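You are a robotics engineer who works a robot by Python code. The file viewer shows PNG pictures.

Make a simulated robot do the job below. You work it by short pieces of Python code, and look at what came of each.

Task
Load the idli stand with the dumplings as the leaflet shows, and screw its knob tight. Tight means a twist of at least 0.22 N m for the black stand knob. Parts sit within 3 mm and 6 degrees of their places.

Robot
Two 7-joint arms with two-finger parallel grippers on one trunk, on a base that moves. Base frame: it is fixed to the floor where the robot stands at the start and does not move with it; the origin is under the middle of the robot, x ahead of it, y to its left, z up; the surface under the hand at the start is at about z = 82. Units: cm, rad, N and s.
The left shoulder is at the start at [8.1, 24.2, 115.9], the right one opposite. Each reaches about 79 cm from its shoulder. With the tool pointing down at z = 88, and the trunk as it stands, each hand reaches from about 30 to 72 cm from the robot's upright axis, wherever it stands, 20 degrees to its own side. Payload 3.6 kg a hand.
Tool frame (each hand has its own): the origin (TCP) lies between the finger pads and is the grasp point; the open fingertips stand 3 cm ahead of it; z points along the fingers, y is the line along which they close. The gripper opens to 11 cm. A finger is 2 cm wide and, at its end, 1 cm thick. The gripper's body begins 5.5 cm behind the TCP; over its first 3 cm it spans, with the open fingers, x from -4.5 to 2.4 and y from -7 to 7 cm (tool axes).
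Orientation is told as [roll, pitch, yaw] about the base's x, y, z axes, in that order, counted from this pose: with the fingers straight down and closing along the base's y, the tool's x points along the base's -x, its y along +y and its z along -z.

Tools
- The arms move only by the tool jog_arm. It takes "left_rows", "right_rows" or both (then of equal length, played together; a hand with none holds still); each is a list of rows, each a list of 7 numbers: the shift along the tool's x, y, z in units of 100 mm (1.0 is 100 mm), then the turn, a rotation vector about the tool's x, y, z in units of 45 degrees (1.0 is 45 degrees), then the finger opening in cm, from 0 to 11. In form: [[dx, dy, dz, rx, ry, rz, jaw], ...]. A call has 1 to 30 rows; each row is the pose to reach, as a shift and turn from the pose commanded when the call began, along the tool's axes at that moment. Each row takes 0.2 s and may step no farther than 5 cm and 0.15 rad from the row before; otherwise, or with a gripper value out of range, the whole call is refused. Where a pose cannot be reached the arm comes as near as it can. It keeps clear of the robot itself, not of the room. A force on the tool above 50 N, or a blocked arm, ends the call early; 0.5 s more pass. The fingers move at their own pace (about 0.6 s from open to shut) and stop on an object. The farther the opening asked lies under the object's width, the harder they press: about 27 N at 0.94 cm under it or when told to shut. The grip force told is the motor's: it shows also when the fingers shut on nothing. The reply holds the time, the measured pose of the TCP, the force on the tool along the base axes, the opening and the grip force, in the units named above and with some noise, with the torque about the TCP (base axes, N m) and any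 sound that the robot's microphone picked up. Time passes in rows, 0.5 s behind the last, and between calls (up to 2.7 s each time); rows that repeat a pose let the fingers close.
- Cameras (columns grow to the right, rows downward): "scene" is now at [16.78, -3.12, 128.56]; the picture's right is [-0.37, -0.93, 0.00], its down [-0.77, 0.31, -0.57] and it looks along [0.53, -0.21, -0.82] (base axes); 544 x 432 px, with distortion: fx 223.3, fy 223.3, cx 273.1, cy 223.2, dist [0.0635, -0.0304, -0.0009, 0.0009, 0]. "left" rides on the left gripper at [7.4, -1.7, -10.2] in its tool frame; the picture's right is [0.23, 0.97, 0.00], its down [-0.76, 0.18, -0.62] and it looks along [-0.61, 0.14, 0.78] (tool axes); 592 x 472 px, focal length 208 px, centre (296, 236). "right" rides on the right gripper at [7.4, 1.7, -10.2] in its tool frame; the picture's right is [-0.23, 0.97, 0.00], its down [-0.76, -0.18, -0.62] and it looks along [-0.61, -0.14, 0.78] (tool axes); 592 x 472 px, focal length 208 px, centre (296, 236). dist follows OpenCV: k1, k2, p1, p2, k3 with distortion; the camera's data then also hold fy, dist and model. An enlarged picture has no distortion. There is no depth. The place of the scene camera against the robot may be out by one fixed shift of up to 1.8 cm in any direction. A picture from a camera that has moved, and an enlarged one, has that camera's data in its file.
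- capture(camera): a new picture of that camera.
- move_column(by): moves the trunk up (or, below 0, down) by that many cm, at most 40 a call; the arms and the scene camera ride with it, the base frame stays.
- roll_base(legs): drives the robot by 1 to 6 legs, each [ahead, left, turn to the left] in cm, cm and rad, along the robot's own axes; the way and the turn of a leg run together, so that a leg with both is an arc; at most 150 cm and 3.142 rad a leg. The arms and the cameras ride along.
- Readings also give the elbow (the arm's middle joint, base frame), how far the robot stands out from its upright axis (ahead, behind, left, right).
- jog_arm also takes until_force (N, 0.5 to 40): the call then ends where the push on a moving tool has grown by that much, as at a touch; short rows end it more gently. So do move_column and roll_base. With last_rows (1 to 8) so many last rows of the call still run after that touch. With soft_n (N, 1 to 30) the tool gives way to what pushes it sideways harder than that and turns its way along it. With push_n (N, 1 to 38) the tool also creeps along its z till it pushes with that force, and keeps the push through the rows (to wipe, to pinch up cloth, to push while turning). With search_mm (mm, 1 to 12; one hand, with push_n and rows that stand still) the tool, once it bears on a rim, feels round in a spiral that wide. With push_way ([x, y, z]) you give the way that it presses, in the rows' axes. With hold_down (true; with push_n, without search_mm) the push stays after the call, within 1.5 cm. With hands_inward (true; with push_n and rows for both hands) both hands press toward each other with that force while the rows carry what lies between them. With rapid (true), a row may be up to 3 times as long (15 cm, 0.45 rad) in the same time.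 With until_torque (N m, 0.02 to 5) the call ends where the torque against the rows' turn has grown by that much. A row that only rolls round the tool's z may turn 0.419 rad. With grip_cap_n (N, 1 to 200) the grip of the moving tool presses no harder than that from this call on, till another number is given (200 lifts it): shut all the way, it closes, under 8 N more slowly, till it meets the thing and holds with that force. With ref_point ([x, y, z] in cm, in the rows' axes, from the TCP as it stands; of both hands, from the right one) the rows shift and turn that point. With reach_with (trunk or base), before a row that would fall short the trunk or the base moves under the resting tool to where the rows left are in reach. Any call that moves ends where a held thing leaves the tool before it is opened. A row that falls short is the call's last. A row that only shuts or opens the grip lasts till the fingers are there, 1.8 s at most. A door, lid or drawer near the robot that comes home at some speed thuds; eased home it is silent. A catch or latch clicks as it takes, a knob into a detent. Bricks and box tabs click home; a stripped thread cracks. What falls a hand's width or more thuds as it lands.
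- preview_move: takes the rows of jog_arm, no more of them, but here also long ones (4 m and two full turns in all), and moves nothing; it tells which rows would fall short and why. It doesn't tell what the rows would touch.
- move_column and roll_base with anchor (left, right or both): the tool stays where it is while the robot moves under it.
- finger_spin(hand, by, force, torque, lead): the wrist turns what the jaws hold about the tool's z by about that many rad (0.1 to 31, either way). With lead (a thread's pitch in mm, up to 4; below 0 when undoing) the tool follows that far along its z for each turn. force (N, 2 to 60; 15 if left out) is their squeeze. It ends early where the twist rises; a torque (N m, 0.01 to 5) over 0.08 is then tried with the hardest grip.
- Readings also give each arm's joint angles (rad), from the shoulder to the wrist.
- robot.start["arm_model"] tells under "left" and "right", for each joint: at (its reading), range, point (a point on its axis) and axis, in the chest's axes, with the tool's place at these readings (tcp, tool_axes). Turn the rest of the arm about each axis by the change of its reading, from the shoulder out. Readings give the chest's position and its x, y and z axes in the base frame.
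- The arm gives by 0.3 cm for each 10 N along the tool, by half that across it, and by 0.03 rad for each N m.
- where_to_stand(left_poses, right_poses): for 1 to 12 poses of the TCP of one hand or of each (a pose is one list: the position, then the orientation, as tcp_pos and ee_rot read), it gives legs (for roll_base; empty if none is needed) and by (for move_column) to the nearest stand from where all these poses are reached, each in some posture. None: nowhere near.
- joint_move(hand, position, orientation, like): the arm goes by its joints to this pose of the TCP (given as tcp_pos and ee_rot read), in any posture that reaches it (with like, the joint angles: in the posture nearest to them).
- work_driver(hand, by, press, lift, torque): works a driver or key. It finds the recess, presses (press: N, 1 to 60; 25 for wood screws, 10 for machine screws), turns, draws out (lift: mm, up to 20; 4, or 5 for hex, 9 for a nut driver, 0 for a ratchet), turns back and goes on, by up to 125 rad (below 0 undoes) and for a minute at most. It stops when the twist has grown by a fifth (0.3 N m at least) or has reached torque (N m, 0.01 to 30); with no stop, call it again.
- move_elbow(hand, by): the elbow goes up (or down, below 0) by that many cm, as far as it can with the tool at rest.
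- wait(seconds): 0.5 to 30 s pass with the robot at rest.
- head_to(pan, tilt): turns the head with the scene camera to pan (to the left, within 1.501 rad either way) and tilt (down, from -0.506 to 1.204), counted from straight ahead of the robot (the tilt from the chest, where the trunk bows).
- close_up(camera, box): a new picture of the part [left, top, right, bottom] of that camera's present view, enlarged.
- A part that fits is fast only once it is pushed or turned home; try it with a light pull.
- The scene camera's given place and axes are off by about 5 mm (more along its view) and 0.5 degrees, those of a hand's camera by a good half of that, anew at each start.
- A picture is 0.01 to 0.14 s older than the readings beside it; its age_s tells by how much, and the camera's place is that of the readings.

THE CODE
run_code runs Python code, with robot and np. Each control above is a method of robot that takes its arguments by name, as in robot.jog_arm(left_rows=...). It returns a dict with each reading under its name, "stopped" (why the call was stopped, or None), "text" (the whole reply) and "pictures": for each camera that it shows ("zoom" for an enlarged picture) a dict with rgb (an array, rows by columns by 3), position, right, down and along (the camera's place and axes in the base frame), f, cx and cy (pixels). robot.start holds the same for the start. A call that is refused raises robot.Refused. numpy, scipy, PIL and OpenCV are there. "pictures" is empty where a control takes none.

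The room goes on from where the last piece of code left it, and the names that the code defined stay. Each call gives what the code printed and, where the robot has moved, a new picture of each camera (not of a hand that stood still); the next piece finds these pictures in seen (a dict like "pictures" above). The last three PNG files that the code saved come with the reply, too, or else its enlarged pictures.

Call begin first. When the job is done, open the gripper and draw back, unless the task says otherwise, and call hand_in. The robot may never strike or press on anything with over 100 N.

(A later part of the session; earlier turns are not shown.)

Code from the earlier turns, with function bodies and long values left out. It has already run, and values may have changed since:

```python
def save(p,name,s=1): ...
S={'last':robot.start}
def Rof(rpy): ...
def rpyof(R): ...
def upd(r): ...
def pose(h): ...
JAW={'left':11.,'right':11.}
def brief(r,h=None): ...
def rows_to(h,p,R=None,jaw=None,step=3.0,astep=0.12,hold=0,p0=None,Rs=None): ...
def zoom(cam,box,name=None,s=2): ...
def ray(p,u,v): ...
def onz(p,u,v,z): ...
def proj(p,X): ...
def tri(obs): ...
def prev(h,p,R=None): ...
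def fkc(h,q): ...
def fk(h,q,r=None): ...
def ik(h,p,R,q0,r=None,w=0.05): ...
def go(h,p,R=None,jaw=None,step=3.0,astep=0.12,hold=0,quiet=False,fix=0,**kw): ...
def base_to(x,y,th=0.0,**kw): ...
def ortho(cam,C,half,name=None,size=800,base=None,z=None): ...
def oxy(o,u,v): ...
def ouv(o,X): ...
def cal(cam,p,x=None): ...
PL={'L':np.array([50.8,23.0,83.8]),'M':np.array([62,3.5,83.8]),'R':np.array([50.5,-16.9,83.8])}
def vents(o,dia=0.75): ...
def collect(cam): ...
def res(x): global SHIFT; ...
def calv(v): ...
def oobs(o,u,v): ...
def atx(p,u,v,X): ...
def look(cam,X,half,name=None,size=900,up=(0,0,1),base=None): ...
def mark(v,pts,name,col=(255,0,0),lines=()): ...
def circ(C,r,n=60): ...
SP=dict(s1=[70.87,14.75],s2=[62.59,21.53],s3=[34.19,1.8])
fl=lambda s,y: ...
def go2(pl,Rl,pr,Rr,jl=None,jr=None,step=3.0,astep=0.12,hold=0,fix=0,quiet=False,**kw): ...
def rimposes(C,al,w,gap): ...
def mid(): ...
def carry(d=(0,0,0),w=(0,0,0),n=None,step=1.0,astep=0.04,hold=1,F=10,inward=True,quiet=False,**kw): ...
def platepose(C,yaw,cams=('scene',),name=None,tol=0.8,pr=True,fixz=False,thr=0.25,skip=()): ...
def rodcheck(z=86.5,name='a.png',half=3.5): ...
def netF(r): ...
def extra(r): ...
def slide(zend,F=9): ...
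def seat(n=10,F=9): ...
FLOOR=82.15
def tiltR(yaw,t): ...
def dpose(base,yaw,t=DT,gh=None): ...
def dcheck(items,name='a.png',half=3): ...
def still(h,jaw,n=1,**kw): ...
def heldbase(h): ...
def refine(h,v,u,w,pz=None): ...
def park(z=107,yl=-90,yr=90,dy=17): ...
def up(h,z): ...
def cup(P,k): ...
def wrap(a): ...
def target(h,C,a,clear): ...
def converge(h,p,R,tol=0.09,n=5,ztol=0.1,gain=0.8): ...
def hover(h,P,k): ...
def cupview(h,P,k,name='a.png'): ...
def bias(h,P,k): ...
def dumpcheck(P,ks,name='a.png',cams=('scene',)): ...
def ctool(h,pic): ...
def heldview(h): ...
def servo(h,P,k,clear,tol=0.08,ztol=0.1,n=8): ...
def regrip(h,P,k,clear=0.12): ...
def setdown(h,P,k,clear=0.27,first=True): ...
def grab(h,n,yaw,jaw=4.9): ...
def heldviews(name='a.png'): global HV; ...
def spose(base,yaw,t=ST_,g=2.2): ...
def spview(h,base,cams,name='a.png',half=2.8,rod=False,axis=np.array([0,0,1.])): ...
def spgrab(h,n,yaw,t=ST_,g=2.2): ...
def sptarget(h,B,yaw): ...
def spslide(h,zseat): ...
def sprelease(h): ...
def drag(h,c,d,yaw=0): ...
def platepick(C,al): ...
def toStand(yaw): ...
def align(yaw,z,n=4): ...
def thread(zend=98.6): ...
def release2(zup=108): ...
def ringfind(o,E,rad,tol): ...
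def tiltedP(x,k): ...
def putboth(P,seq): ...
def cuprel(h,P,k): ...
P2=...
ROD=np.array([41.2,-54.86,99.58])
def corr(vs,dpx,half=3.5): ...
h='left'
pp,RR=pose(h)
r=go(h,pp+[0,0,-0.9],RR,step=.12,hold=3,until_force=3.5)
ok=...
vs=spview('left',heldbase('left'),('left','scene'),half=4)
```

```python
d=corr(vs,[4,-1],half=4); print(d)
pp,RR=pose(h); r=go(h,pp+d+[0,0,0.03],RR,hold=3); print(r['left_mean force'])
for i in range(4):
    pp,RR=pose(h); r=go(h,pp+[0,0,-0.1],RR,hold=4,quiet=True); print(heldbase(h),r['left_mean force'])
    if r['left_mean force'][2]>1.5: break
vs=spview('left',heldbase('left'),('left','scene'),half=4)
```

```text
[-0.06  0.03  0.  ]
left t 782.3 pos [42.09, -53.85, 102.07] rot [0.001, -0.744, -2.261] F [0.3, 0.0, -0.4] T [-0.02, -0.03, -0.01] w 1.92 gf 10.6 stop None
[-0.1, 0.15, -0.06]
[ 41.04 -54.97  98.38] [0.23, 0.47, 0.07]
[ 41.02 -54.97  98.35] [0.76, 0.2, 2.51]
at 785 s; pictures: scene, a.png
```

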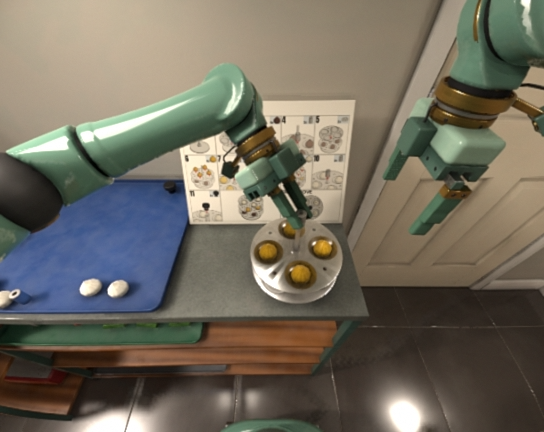

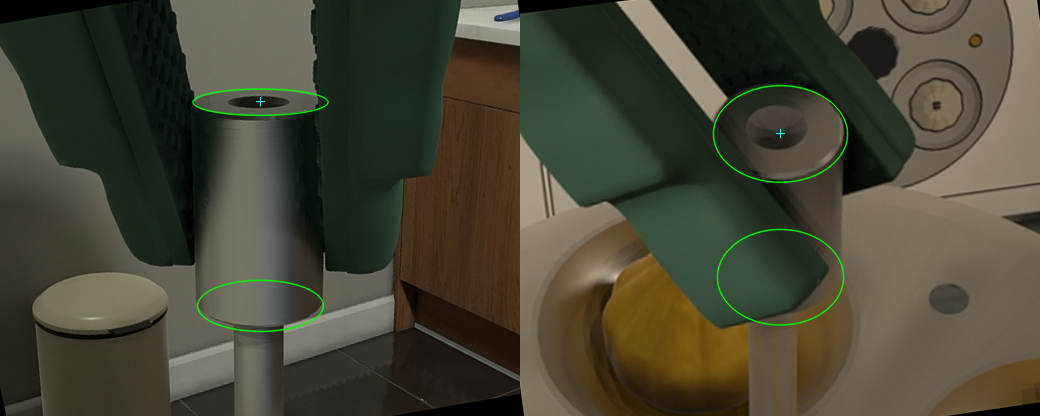

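```python
for i in range(4):
    pp,RR=pose(h); r=go(h,pp+[0.03,0.035,0.0],RR,hold=4,quiet=True); print(heldbase(h),r['left_mean force'])
    if r['left_mean force'][2]<0.8: break
for i in range(3):
    if r['left_mean force'][2]>1.5: break
    pp,RR=pose(h); r=go(h,pp+[0,0,-0.1],RR,hold=4,quiet=True); print(heldbase(h),r['left_mean force'])
vs=spview('left',heldbase('left'),('left','scene'),half=4)
```

```text
[ 41.02 -54.97  98.35] [0.69, 0.62, 2.54]
[ 41.02 -54.97  98.35] [0.92, 0.24, 2.44]
[ 41.12 -54.83  98.11] [-0.15, -0.56, 1.84]
[ 41.16 -54.76  98.2 ] [-0.31, -1.05, -0.37]
[ 41.21 -54.9   98.15] [-1.12, -0.73, 0.13]
[ 41.08 -54.77  97.83] [0.21, -0.19, -0.24]
[ 41.23 -54.74  97.81] [-0.14, -0.47, -0.15]
at 792 s; pictures: scene, left, a.png
```

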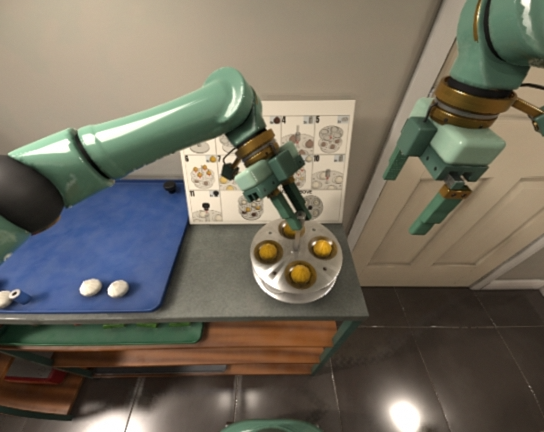

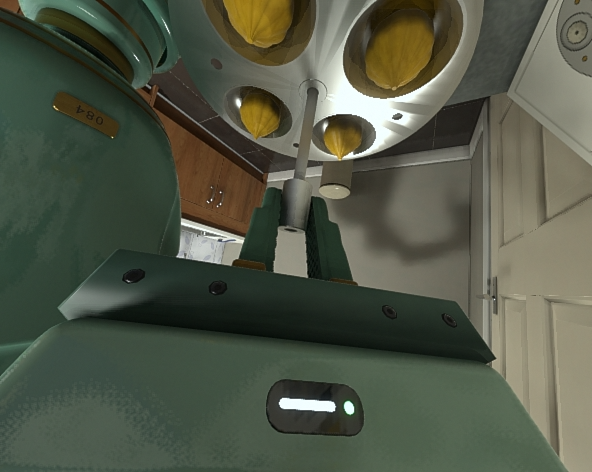

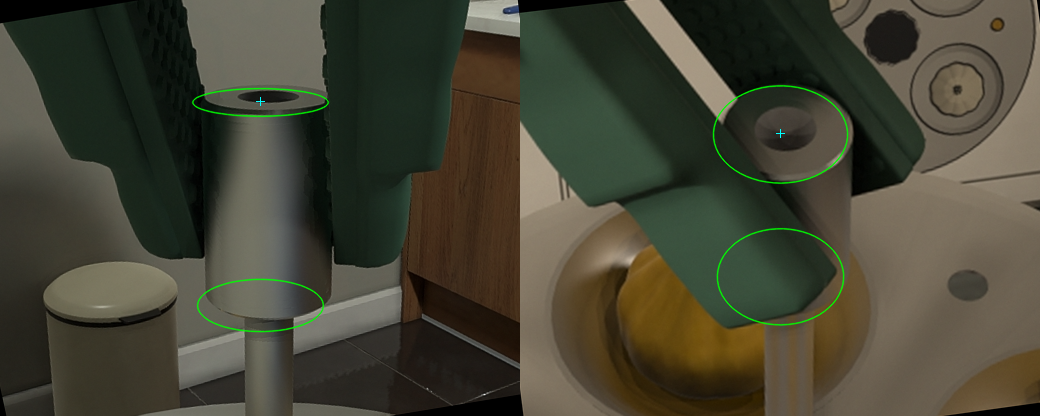

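```python
ok=spslide('left',90.45); print(ok)
vs=spview('left',heldbase('left'),('left','scene'),half=4,name='b.png')
if ok and heldbase('left')[2]<90.75:
    sprelease('left'); JAW['left']=10; JAW['right']=10; park(108,-90,90,20)
    P2,o=platepose([ROD[0],ROD[1],90.46],P2[5],pr=False,thr=.12); P2[2]=90.46; vs=dumpcheck(P2,[0,3,1,2])
```

```text
[ 41.2  -54.77  96.41] [-0.77, -1.55, 0.28]
[ 41.24 -54.89  94.65] [-0.08, -0.19, -0.22]
[ 41.17 -54.75  92.9 ] [-0.53, -0.65, -0.04]
[ 41.19 -54.96  91.52] [0.14, 0.23, -0.41]
[ 41.21 -54.88  90.68] [0.02, -0.22, -0.14]
[ 41.11 -54.8   90.47] [-0.51, -0.19, -0.01]
[ 41.12 -54.82  90.42] [-1.29, -0.16, 0.1]
[ 41.13 -54.8   90.53] [-1.76, 0.37, 0.53]
[ 41.12 -54.81  90.51] [-1.92, 0.5, 1.42]
True

plate [ 41.13 -54.85  90.55] tilt deg [0.05 0.06] yaw deg 50.47 n 4 res 0.007
at 813 s; pictures: scene, right, left, b.png, a.png
```

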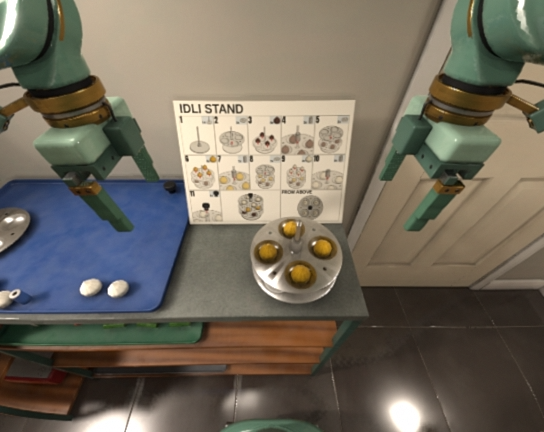

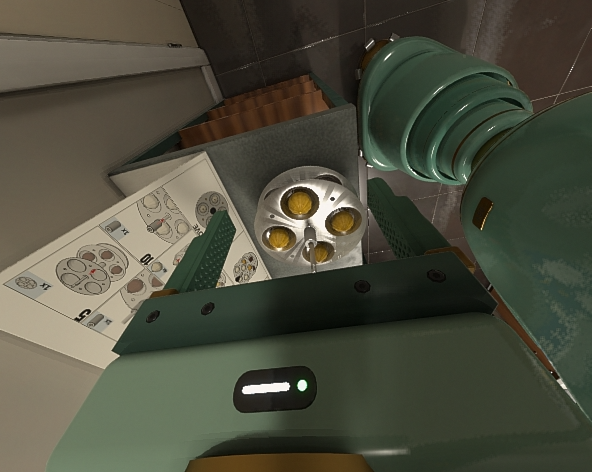

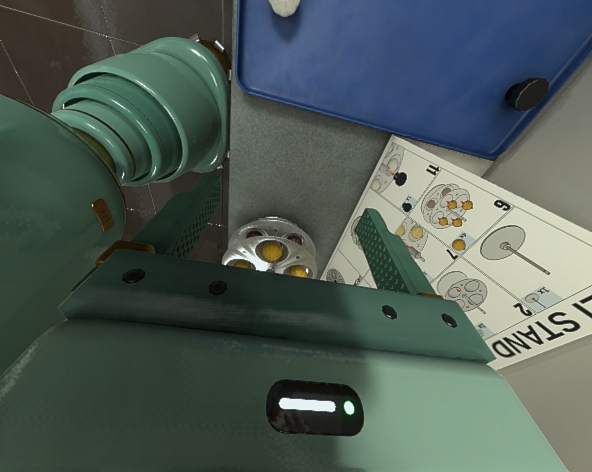

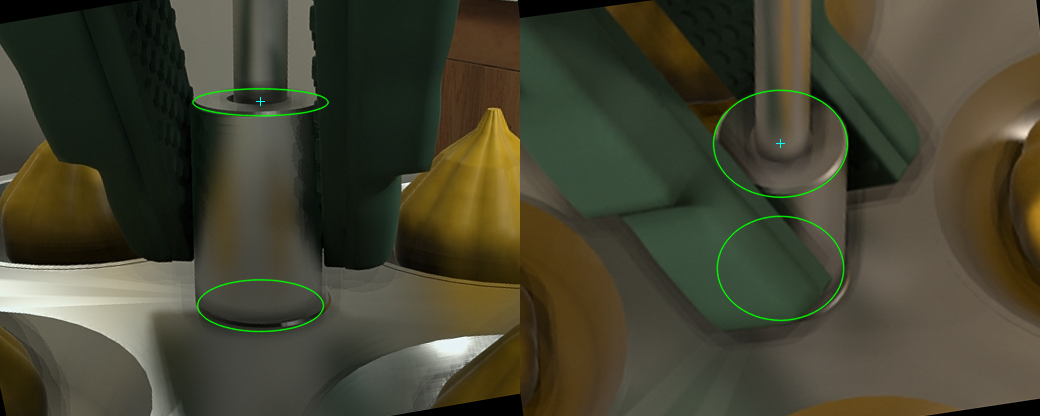

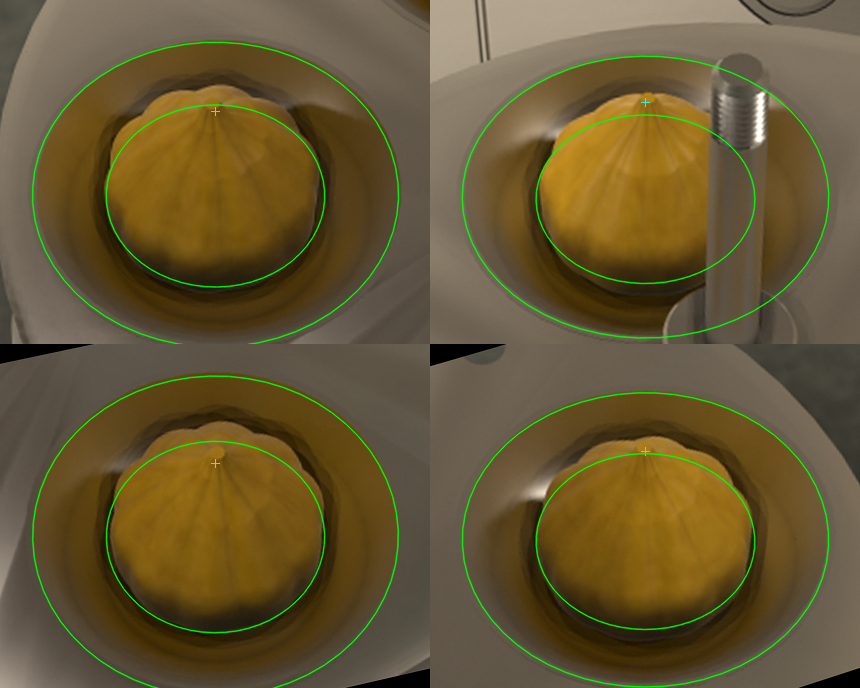

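```python
base_to(0,2)
h='left'; R=Rof([0,0,-np.pi/2]); c=PL['L'][:2]+[0,-4.055]; z=FLOOR+0.55+3
go(h,[c[0],c[1],98],R,jaw=7.1,quiet=True); go(h,[c[0],c[1],z+2],R,quiet=True)
r=go(h,[c[0],c[1],z],R,step=.5,until_force=4)
if not r['stopped']:
    r=go(h,[c[0]+1.5,c[1]-14,z],R,step=.5,until_force=6); p=pose(h)[0]
    go(h,p+[0,.5,.3],R,quiet=True); go(h,p+[0,.5,12],R,quiet=True)
park(106,-90,90,22)
o=ortho('scene',[52,10,83.55],16,'a.png'); vv=vents(o); print(vv)
```

```text
base [0.7, 2.95, -0.014] None
left t 821.2 pos [50.87, 18.98, 85.58] rot [0.001, -0.003, -1.57] F [-0.5, -0.3, -0.8] T [0.0, 0.0, 0.05] w 7.11 gf 0.1 stop None
  >> stopped in row 4 (left hand): the force on the tool changed by as much as was asked; the commanded pose now lies on the row's line, as far along as the tool got
left t 822.4 pos [51.05, 17.99, 85.55] rot [0.001, -0.003, -1.572] F [0.3, -0.6, 1.5] T [0.06, 0.1, -0.01] w 7.11 gf 0.0 stop stopped in row 4 (left hand): the force on the tool changed by as much as was asked; the commanded pose now lies on the row's line, as far along as the tool got
[array([57.92, 22.39, 83.55]), array([50.96, 15.35, 83.55]), array([43.89, 22.31, 83.55])]
at 826 s; pictures: scene, right, left, a.png
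```

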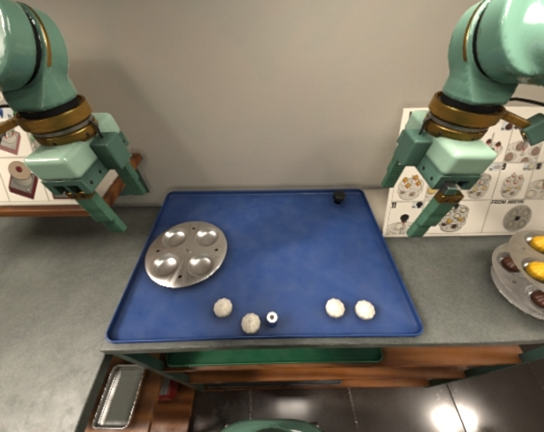

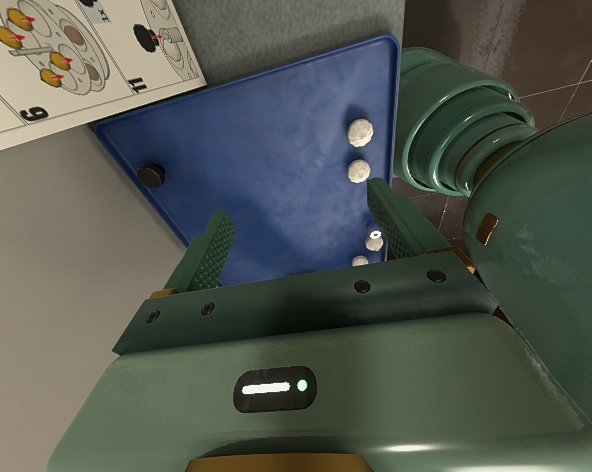

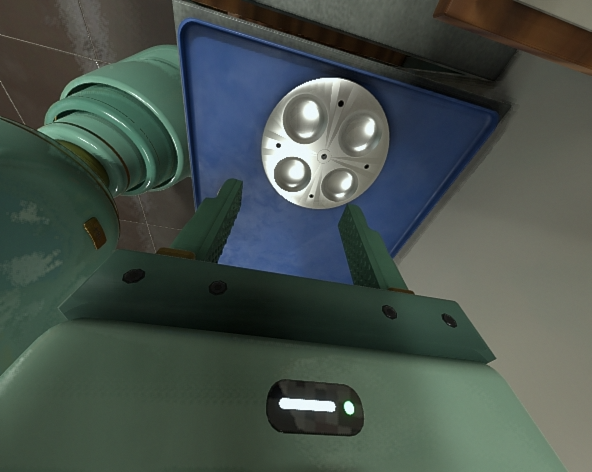

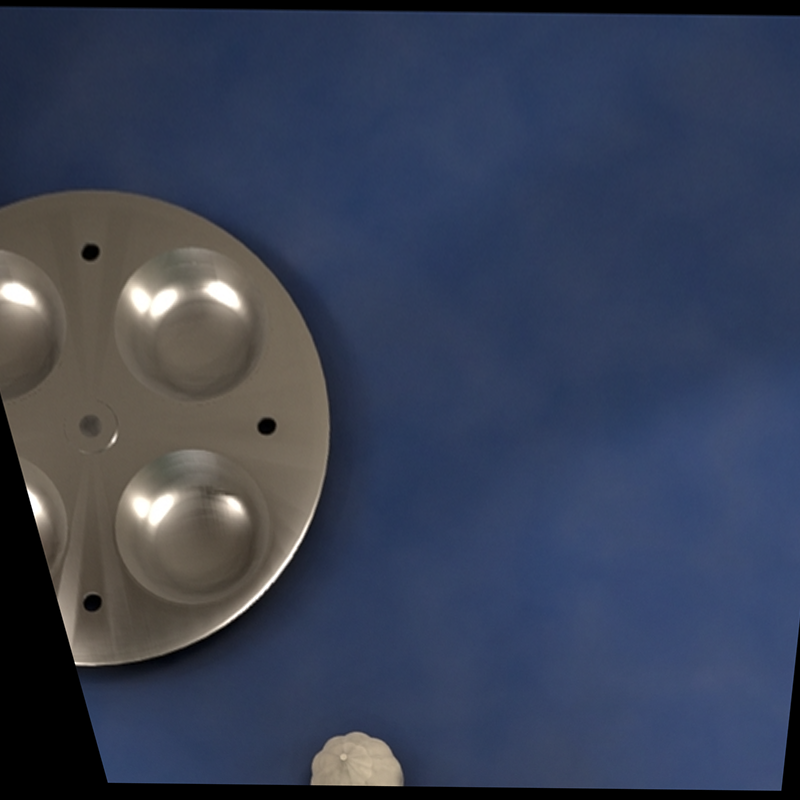

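```python
c=np.array([50.92,22.35-4.055]); z=FLOOR+0.9+3
go(h,[c[0],c[1],98],R,jaw=7.1,quiet=True); go(h,[c[0],c[1],z+2],R,quiet=True)
r=go(h,[c[0],c[1],z],R,step=.5,until_force=4)
if not r['stopped']:
    for i in range(4):
        r=go(h,[c[0]+.3*(i+1),c[1]-3.3*(i+1),z],R,step=.4,hold=2,until_force=8,quiet=True); print(pose(h)[0],r.get('left_mean force'))
        if r['stopped']: break
    p=pose(h)[0]; go(h,p+[0,.5,.3],R,quiet=True); go(h,p+[0,.5,12],R,quiet=True)
park(106,-90,90,22)
o=ortho('scene',[52,12,83.55],16,'a.png'); vv=vents(o); print(vv)
```

```text
left t 829.5 pos [50.65, 18.29, 86.1] rot [0.005, 0.0, -1.569] F [0.0, -0.2, -1.2] T [0.0, 0.01, -0.03] w 7.11 gf 0.0 stop None
[51.25 14.82 86.14] [0.03, 0.6, 1.43]
[51.57 11.95 85.8 ] [-0.45, 1.11, 1.84]
[51.8   8.09 86.09] [0.21, 0.07, -0.02]
[52.04  5.3  86.15] [-0.02, 0.27, 1.08]
[array([58.95, 10.62, 83.55]), array([52.  , 10.55, 83.55]), array([52.04,  3.53, 83.55]), array([51.86, 17.55, 83.55]), array([44.95, 10.47, 83.55])]
at 844 s; pictures: scene, right, a.png
```

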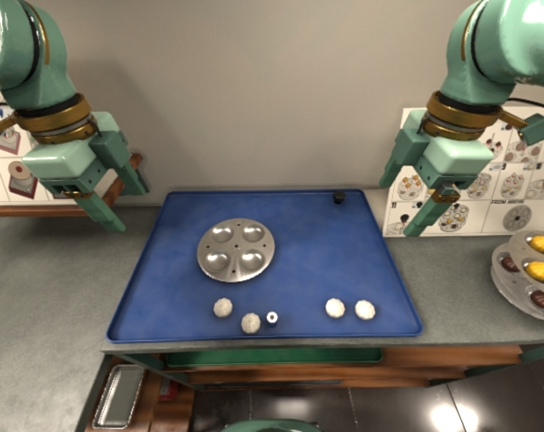

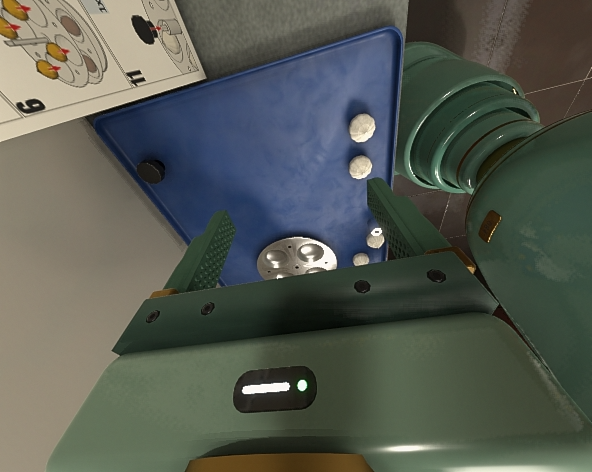

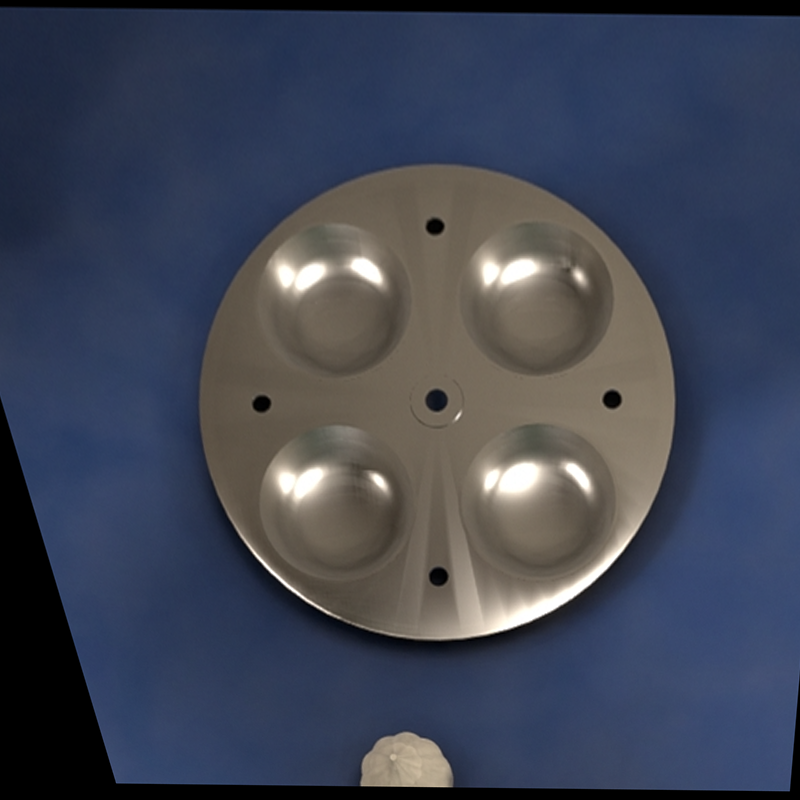

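```python
Pq,o=platepose([51.95,10.54,83.55],0.01,fixz=True,pr=False)
if platepick(Pq[:3],np.radians(-2)):
    x,o=platepose(mid(),Pq[5],cams=('scene','left','right'),pr=False)
    if x[2]>84.3:
        carry([0,-7,0],[0,0,np.radians(4.6)-x[5]],step=.6,F=12,hold=2,quiet=True)
        x=toStand(np.radians(4.6))
```

```text
plate [51.95 10.53 83.55] tilt deg [-0.  0.] yaw deg 0.63 n 4 res 0.016
left t 851.2 pos [52.4, 20.3, 85.87] rot [-0.001, -0.073, -1.607] F [-0.2, -0.1, 0.1] T [-0.02, 0.02, 0.01] w 10.02 gf 0.1 stop None
right t 851.2 pos [51.27, 0.71, 85.52] rot [-0.007, -0.074, 1.54] F [0.9, 0.4, 0.2] T [0.02, 0.01, -0.02] w 10.09 gf 0.1 stop None
left t 854.2 pos [52.49, 19.68, 85.47] rot [0.0, -0.06, -1.606] F [0.6, 9.9, 2.4] T [0.17, 0.05, -0.03] w 10.11 gf 1.9 stop None
right t 854.2 pos [51.92, 1.58, 85.62] rot [0.003, -0.06, 1.535] F [-0.1, -10.3, 0.6] T [-0.19, 0.05, 0.06] w 10.11 gf 0.1 stop None
mid [52.2  10.63 83.51] span 18.11
left t 856.2 pos [52.35, 19.75, 86.45] rot [0.0, -0.059, -1.606] F [-0.4, 12.4, -0.2] T [0.22, -0.02, -0.09] w 10.11 gf 1.4 stop None
right t 856.2 pos [51.87, 1.63, 86.85] rot [0.005, -0.054, 1.535] F [0.1, -11.9, -1.4] T [-0.24, -0.01, 0.07] w 10.12 gf 1.7 stop None
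mid [52.1  10.69 84.61] span 18.13
[ 0.25 -0.01 -1.02]

plate [52.06 10.48 84.68] tilt deg [-0.41  0.12] yaw deg 1.12 n 5 res 0.016
base [-5.07, 2.59, -0.002] None
base [-3.96, -54.34, 0.017] None
left t 890.0 pos [40.67, -45.68, 104.13] rot [-0.001, -0.057, -1.506] F [-0.8, 10.8, -0.3] T [0.18, 0.03, 0.03] w 10.15 gf 3.5 stop None
right t 890.0 pos [41.88, -63.93, 104.25] rot [0.002, -0.056, 1.63] F [0.7, -11.8, -0.2] T [-0.24, -0.02, 0.02] w 10.2 gf 2.1 stop None
mid [ 41.28 -54.81 102.15] span 18.29

plate [ 41.23 -54.9  102.26] tilt deg [0.45 0.1 ] yaw deg 6.91 n 6 res 0.023

plate [ 41.18 -54.85 101.8 ] tilt deg [0.2  0.04] yaw deg 4.98 n 6 res 0.025
at 892 s; pictures: scene, right, left, a.png
```

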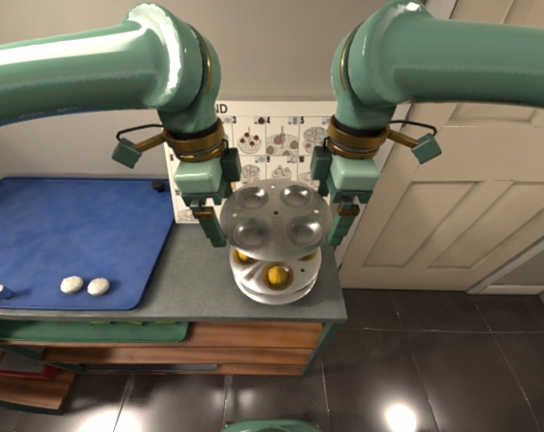

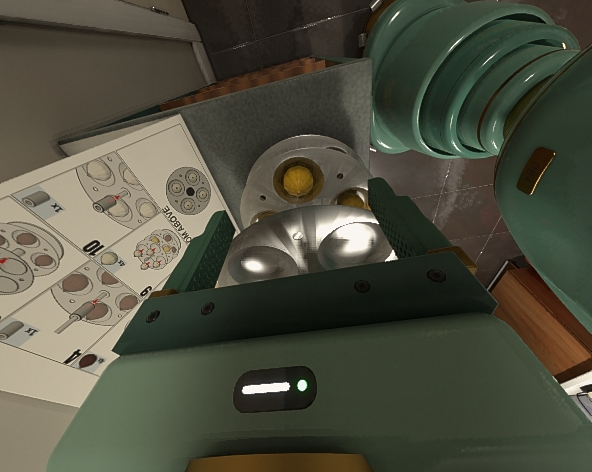

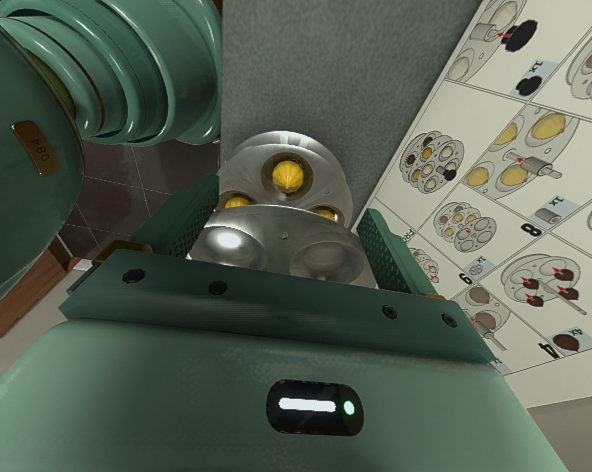

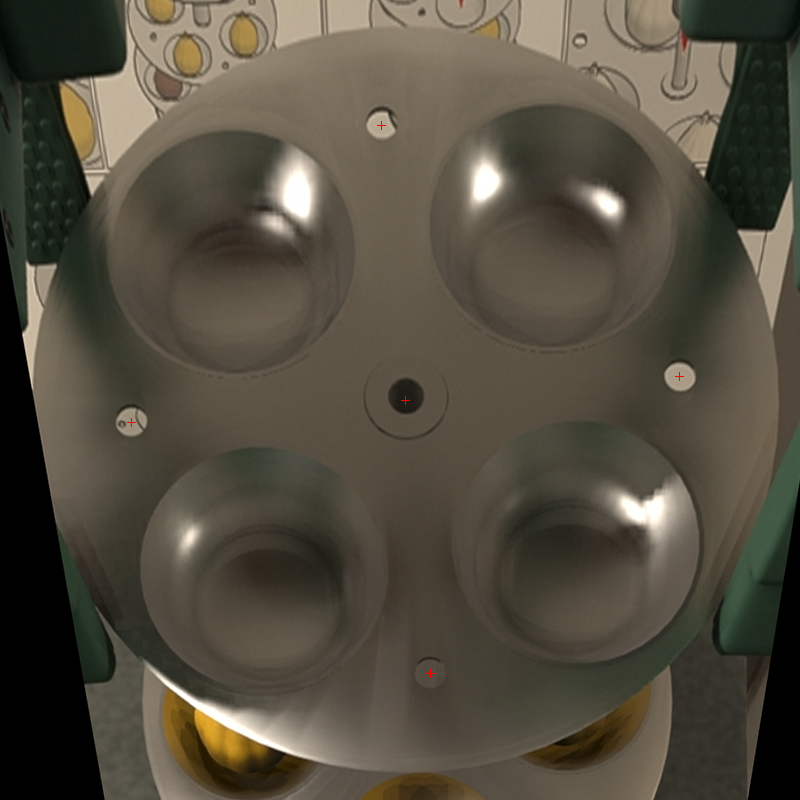

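```python
if thread():
    if slide(95.6):
        x,o=platepose(mid(),np.radians(4.8),cams=('scene','left','right'),name='a.png',pr=False,thr=.12)
```

```text
[ 41.2  -54.73 101.48] [-0.22  0.62 -1.22]
[ 41.18 -54.68 101.19] [-0.28 -0.07 -1.18]
[ 41.17 -54.72 100.93] [ 0.07  0.26 -1.39]
[ 41.15 -54.67 100.71] [-0.21 -0.1  -1.05]
[ 41.18 -54.75 100.5 ] [ 0.28  0.33 -0.96]
[ 41.2  -54.81 100.2 ] [-0.39  0.23 -1.29]
[ 41.21 -54.69 100.  ] [-0.28 -0.21 -1.06]
[ 41.17 -54.68  99.76] [ 0.35 -0.01 -1.48]
[ 41.1  -54.63  99.48] [ 0.03  0.18 -1.4 ]
[ 41.22 -54.71  99.16] [ 0.66 -0.32 -0.9 ]
[ 41.15 -54.67  99.07] [-0.36 -0.14 -1.53]
[ 41.21 -54.72  98.73] [-0.51 -0.28 -1.7 ]
[ 41.14 -54.73  98.42] [ 0.26  0.38 -1.43]
[ 41.1  -54.73  96.88] [ 0.46  0.49 -0.93]
[ 41.17 -54.69  95.56] [-0.18  0.08 -1.17]

plate [ 41.16 -54.83  95.65] tilt deg [-0.08  0.22] yaw deg 4.96 n 6 res 0.032
at 914 s; pictures: scene, right, left, a.png
```

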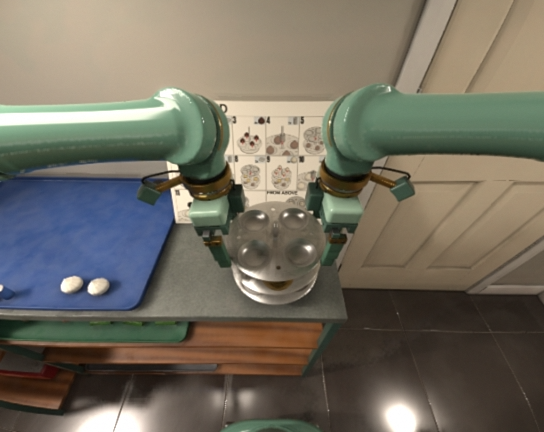

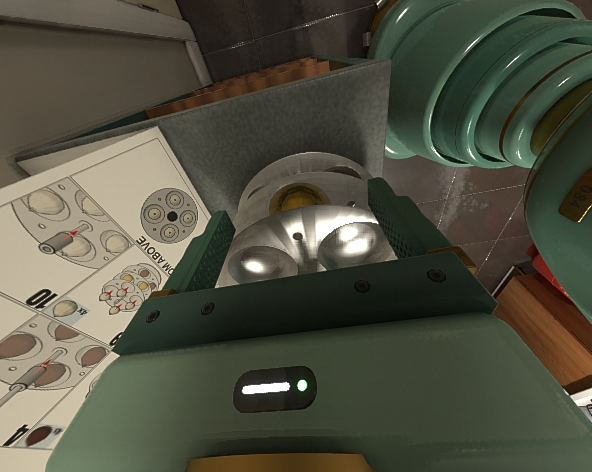

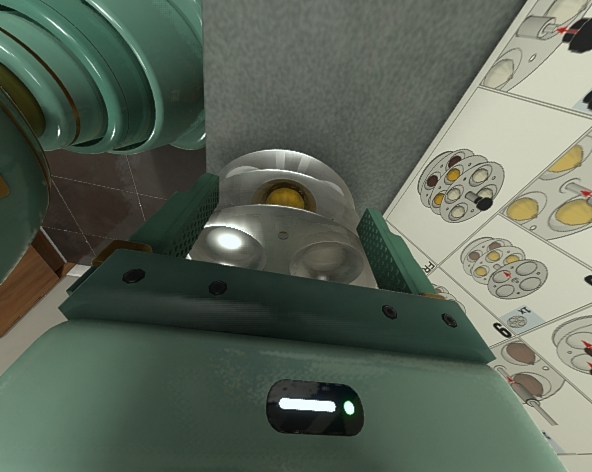

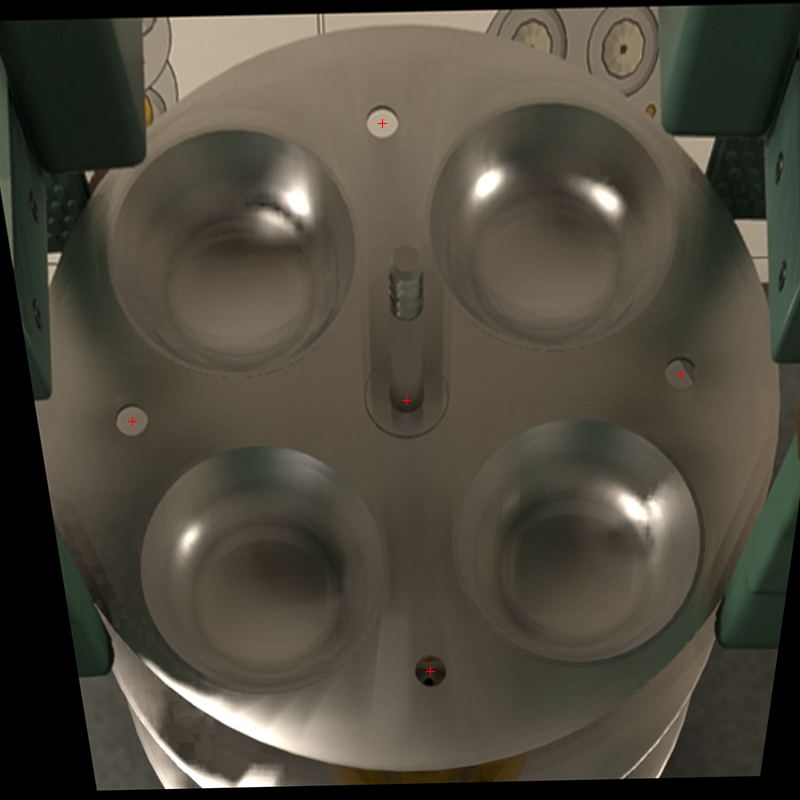

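```python
if seat():
    release2(110); park(112,-90,90,20)
    P3,o=platepose([ROD[0],ROD[1],95.12],np.radians(4.9),name='b.png',thr=.12)
    base_to(-5,0)
    grab('left','w1',-80); go('left',[40,20,104],pose('left')[1],quiet=True); grab('right','w4',90); heldviews()
```

```text
[ 41.14 -54.79  95.46] [ 0.06 -0.08 -1.24]
[ 41.22 -54.68  95.29] [-0.08  0.34 -1.16]
[ 41.14 -54.72  95.18] [ 0.18 -0.01 -1.43]
[ 41.11 -54.67  95.11] [-0.02 -0.3  -1.79]
[ 41.12 -54.66  95.06] [-0.08  0.21  1.31]
span 22.788260135429375
   scene 0 [-0.13  0.02  0.  ] 1.13;   scene 1 [-0.01  0.02  0.  ] 0.18;   scene 2 [-0.07  0.03  0.  ] 1.85;   scene 3 [-0.05  0.03  0.  ] 0.5;
plate [ 41.15 -54.84  95.11] tilt deg [0.08 0.36] yaw deg 4.81 n 4 res 0.027
base [-4.61, -0.2, -0.002] None
left err [-0.01 -0.05 -0.1 ] iters 1
left w 3.38 gf 2.6
base in tool [0.19 0.   4.22]
w 3.38
right err [0.06 0.05 0.13] iters 1
right w 3.46 gf 4.9
base in tool [-0.15  0.    4.23]
w 3.46
at 955 s; pictures: scene, right, left, b.png, a.png
```

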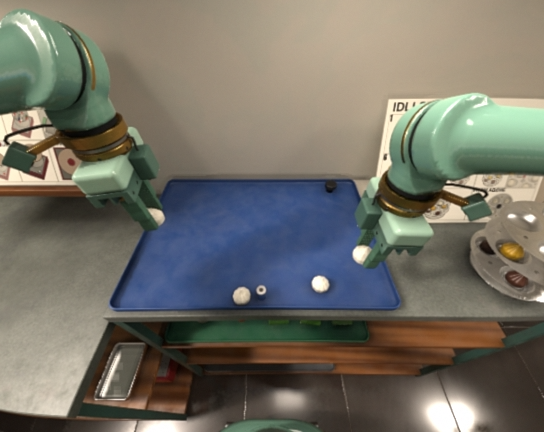

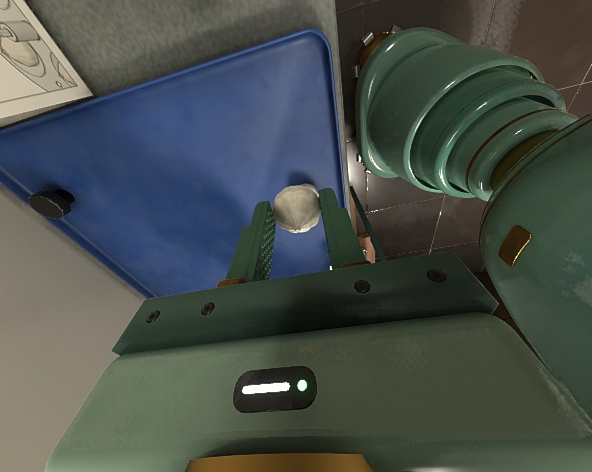

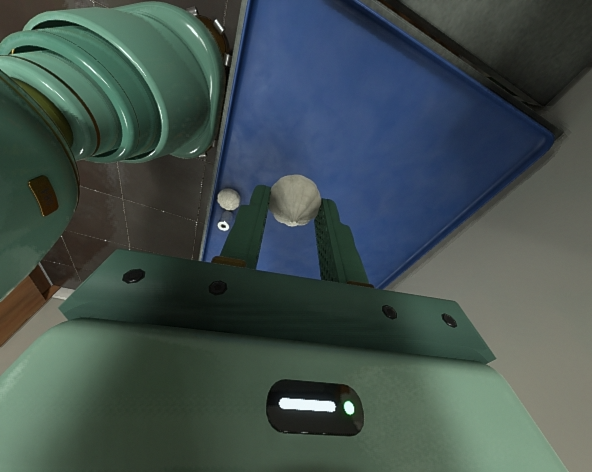

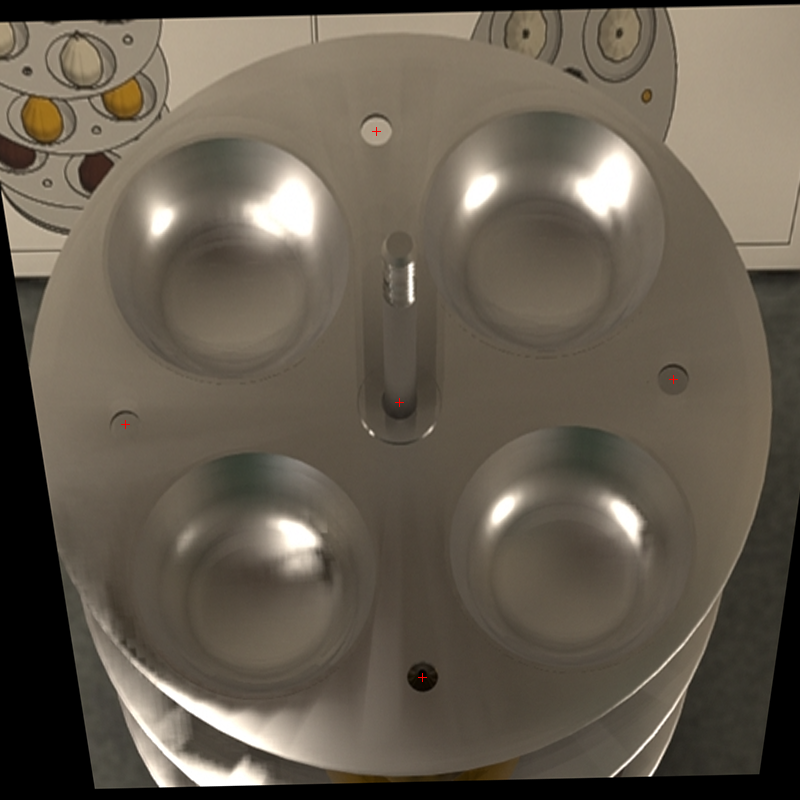

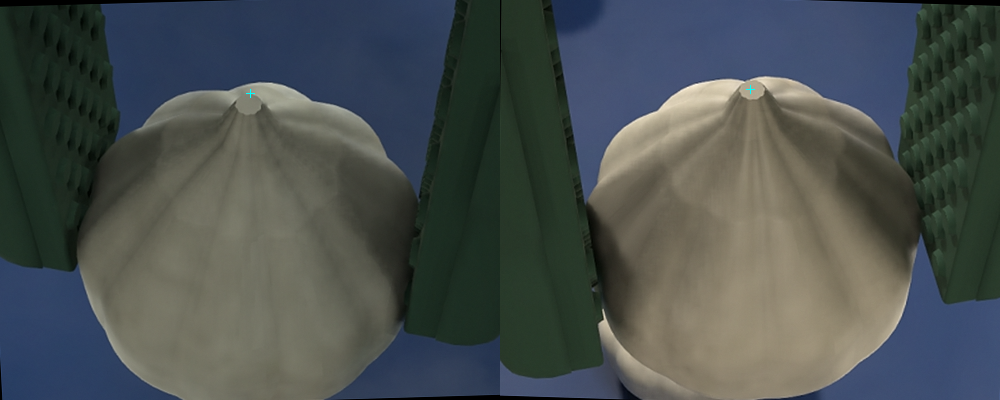

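```python
P3[2]=95.11
refine('left',HV['left'],248,104,HV['left']['tool']); refine('right',HV['right'],252,90,HV['right']['tool'])
park(111,-90,90,20); base_to(-4,-54.8)
Pn,ok=putboth(P3,[('left',1),('right',3)]); print(ok)
if ok: P3=Pn
vs=dumpcheck(P3,[1,3])
```

```text
left base in tool [ 0.32 -0.01  4.22]
right base in tool [-0.14 -0.02  4.23]
base [-4.34, -53.67, 0.002] None

plate [ 41.12 -54.83  95.14] tilt deg [0.13 0.4 ] yaw deg 4.8 n 4 res 0.028

plate [ 41.13 -54.82  95.11] tilt deg [0. 0.] yaw deg 4.81 n 4 res 0.042
left err [ 0.   -0.02 -0.05] iters 1
left servo [ 0.08 -0.01 -0.17] 1 ([0.16, 0.89], 0.12, -0.2, 'two', array([0.04, 0.13, 0.06]))
left servo [-0.01  0.04 -0.06] 2 ([0.18, 0.67], 0.03, -0.3, 'two', array([0.02, 0.15, 0.02]))
after ([0.17, 0.79], -0.03, -0.2, 'two', array([-0.1 ,  0.08, -0.02]))

plate [ 41.11 -54.82  95.15] tilt deg [-0.28  0.02] yaw deg 4.83 n 4 res 0.028

plate [ 41.15 -54.83  95.11] tilt deg [-0. -0.] yaw deg 4.91 n 4 res 0.036
right err [ 0.06  0.05 -0.  ] iters 4
right servo [ 0.05  0.11 -0.12] 1 ([0.69, 0.65], 0.0, -0.2, 'two', array([-0.1 ,  0.01,  0.  ]))
right servo [-0.06  0.07  0.02] 4 ([0.65, 0.36], 0.53, 1.1, 'one', array([0.16, 0.02, 0.  ]))
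after ([0.65, 0.14], 0.09, -2.0, 'one', array([0.18, 0.  , 0.  ]))

plate [ 41.19 -54.83  95.05] tilt deg [-0.06  0.2 ] yaw deg 6.08 n 4 res 0.023
True
at 992 s; pictures: scene, right, left, a.png
```

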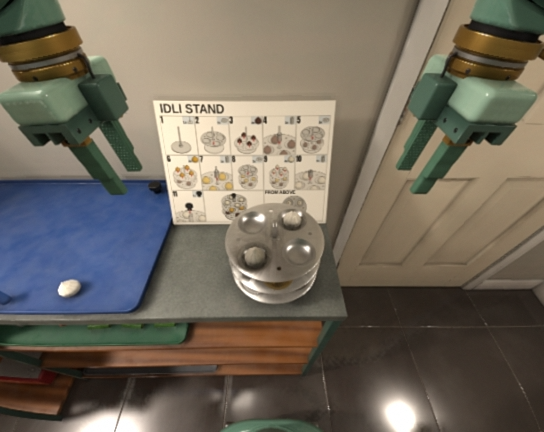

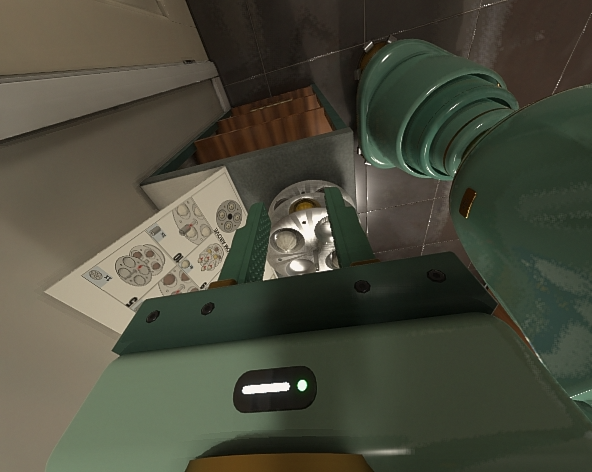

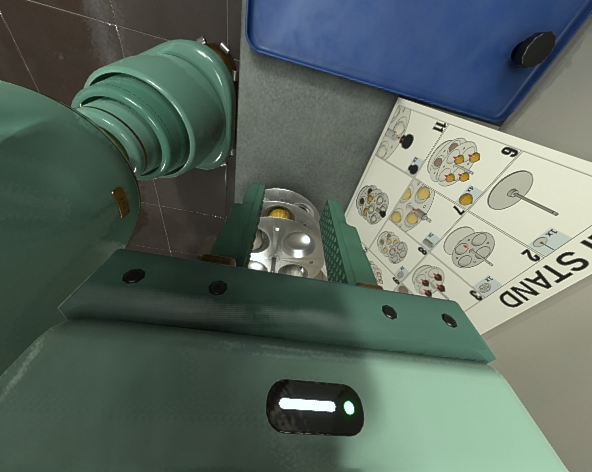

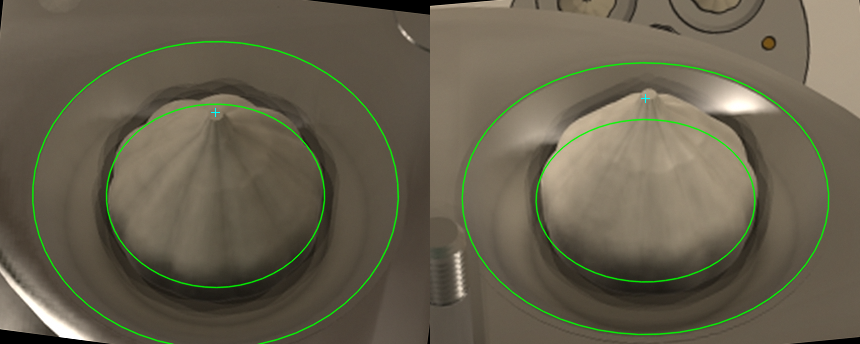

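```python
base_to(-5,0); go('left',[42,28,108],pose('left')[1],quiet=True)
h='right'; p,R=spose(SP['s3']+[FLOOR],90,0,3.0)
go(h,p+[0,0,12],R,jaw=3.0,quiet=True); go(h,p+[0,0,2.5],R,quiet=True); converge(h,p+[0,0,2.5],R,tol=.12,ztol=.3)
if spgrab(h,'s3',90,0,3.0):
    SP['s3']=[48.,4.]; p,R=spose(SP['s3']+[FLOOR],90,0,3.0)
    go(h,p+[0,0,4],R,quiet=True); go(h,p+[0,0,.5],R,step=.6,hold=1,quiet=True)
    for i in range(8):
        pp,RR=pose(h); r=go(h,pp+[0,0,-.12],RR,hold=4,quiet=True)
        if r[h+'_mean force'][2]>0.8: break
    print(heldbase(h),r[h+'_mean force']); SP['s3']=list(heldbase(h)[:2])
    still(h,3.2,3); pp,RR=pose(h); go(h,pp+[0,0,3],RR,step=.6,quiet=True); go(h,pp+[0,0,13],RR,quiet=True)
    grab('right','w3',90); go('right',[40,-22,104],pose('right')[1],quiet=True)
    grab('left','w2',0); heldviews()
```

```text
base [-4.67, -0.59, 0.0] None
right err [0.11 0.06 0.12] iters 2
right t 1003.2 pos [34.28, 1.83, 87.17] rot [-0.004, 0.0, 1.566] F [1.0, 0.2, 0.6] T [-0.02, -0.01, 0.02] w 2.98 gf 0.1 stop None
right err [-0.1  -0.03 -0.02] iters 0
right t 1005.1 pos [34.3, 1.85, 87.19] rot [-0.002, -0.005, 1.562] F [-0.7, -0.3, 1.3] T [0.01, 0.04, 0.02] w 1.93 gf 10.6 stop None
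{'b': array([0.02, 0.  , 5.01]), 'up': array([-0.,  0., -1.])}
[48.02  3.95 82.19] [-0.01, -0.5, 1.43]
right err [-0.02  0.14 -0.12] iters 2
right w 3.37 gf 3.6
base in tool [0.19 0.   4.23]
w 3.37
left err [-0.08  0.09  0.27] iters 0
left w 3.41 gf 3.1
base in tool [-0.11  0.    4.26]
w 3.41
at 1048 s; pictures: scene, right, left, a.png
```

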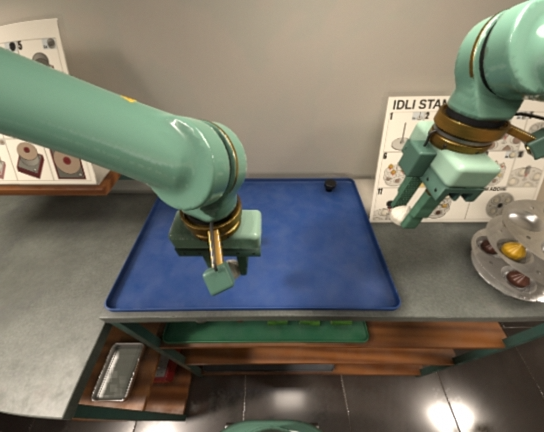

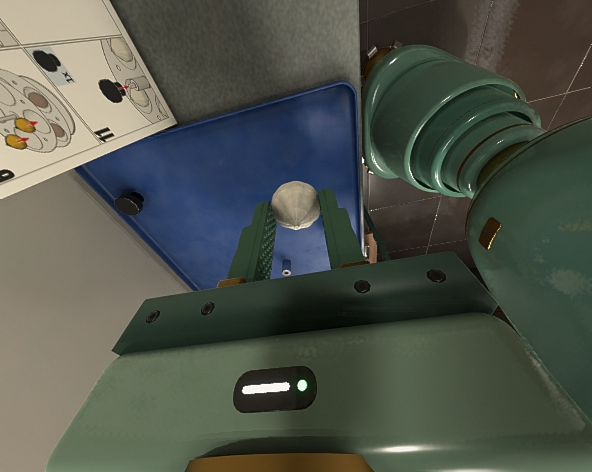

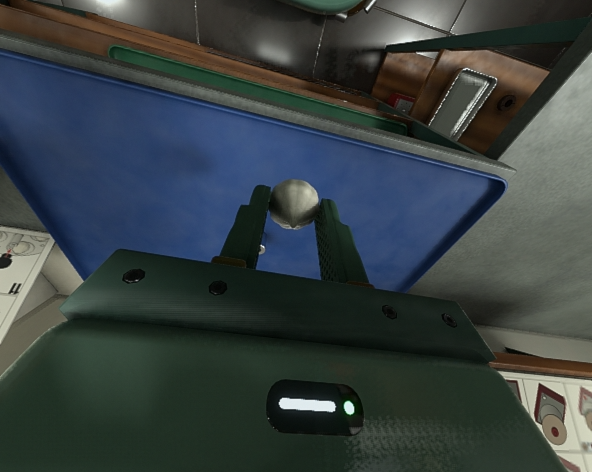

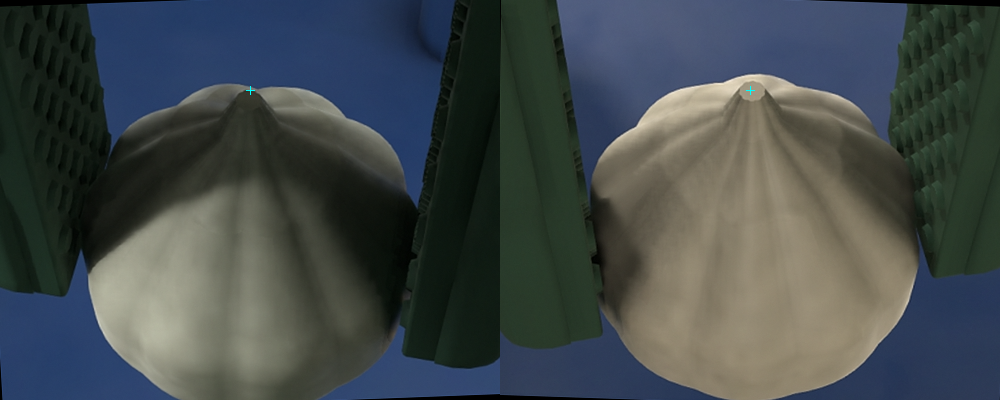

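```python
refine('left',HV['left'],250,100,HV['left']['tool']); refine('right',HV['right'],252,91,HV['right']['tool'])
park(111,-90,90,20); base_to(-4,-54.8)
Pn,ok=putboth(P3,[('left',0),('right',2)]); print(ok)
if ok: P3=Pn
vs=dumpcheck(P3,[0,3,1,2])
```

```text
left base in tool [ 0.   -0.02  4.25]
right base in tool [ 0.2  -0.02  4.23]
base [-4.41, -55.25, -0.013] None

plate [ 41.14 -54.84  95.1 ] tilt deg [0.09 0.25] yaw deg 6.05 n 4 res 0.03

plate [ 41.14 -54.84  95.11] tilt deg [0. 0.] yaw deg 6.04 n 4 res 0.047
left err [-0.08  0.02  0.05] iters 2
left servo [-0.02  0.08 -0.11] 2 ([0.7, 0.78], -0.14, 0.1, 'two', array([-0.04,  0.1 , -0.07]))
left servo [ 0.05  0.02 -0.02] 2 ([0.35, 0.73], 0.04, 0.6, 'two', array([0.03, 0.01, 0.02]))
after ([0.17, 0.72], 0.46, 1.5, 'one', array([-0.06,  0.  ,  0.  ]))

plate [ 41.18 -54.84  95.08] tilt deg [-0.05  0.34] yaw deg 6.07 n 4 res 0.03

plate [ 41.15 -54.84  95.11] tilt deg [-0.    0.01] yaw deg 6.08 n 4 res 0.056
right err [0.04 0.06 0.09] iters 2
right servo [-0.    0.07 -0.18] 1 ([1.61, 0.21], 0.02, 0.6, 'two', array([0.12, 0.12, 0.01]))
right servo [ 0.04 -0.02  0.07] 1 ([1.35, 0.24], 0.02, 0.4, 'two', array([0.08, 0.13, 0.01]))
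after ([1.41, 0.11], 0.01, 0.2, 'two', array([0.06, 0.11, 0.  ]))

plate [ 41.14 -54.84  95.1 ] tilt deg [0.02 0.28] yaw deg 6.0 n 4 res 0.028
True
at 1083 s; pictures: scene, right, left, a.png
```

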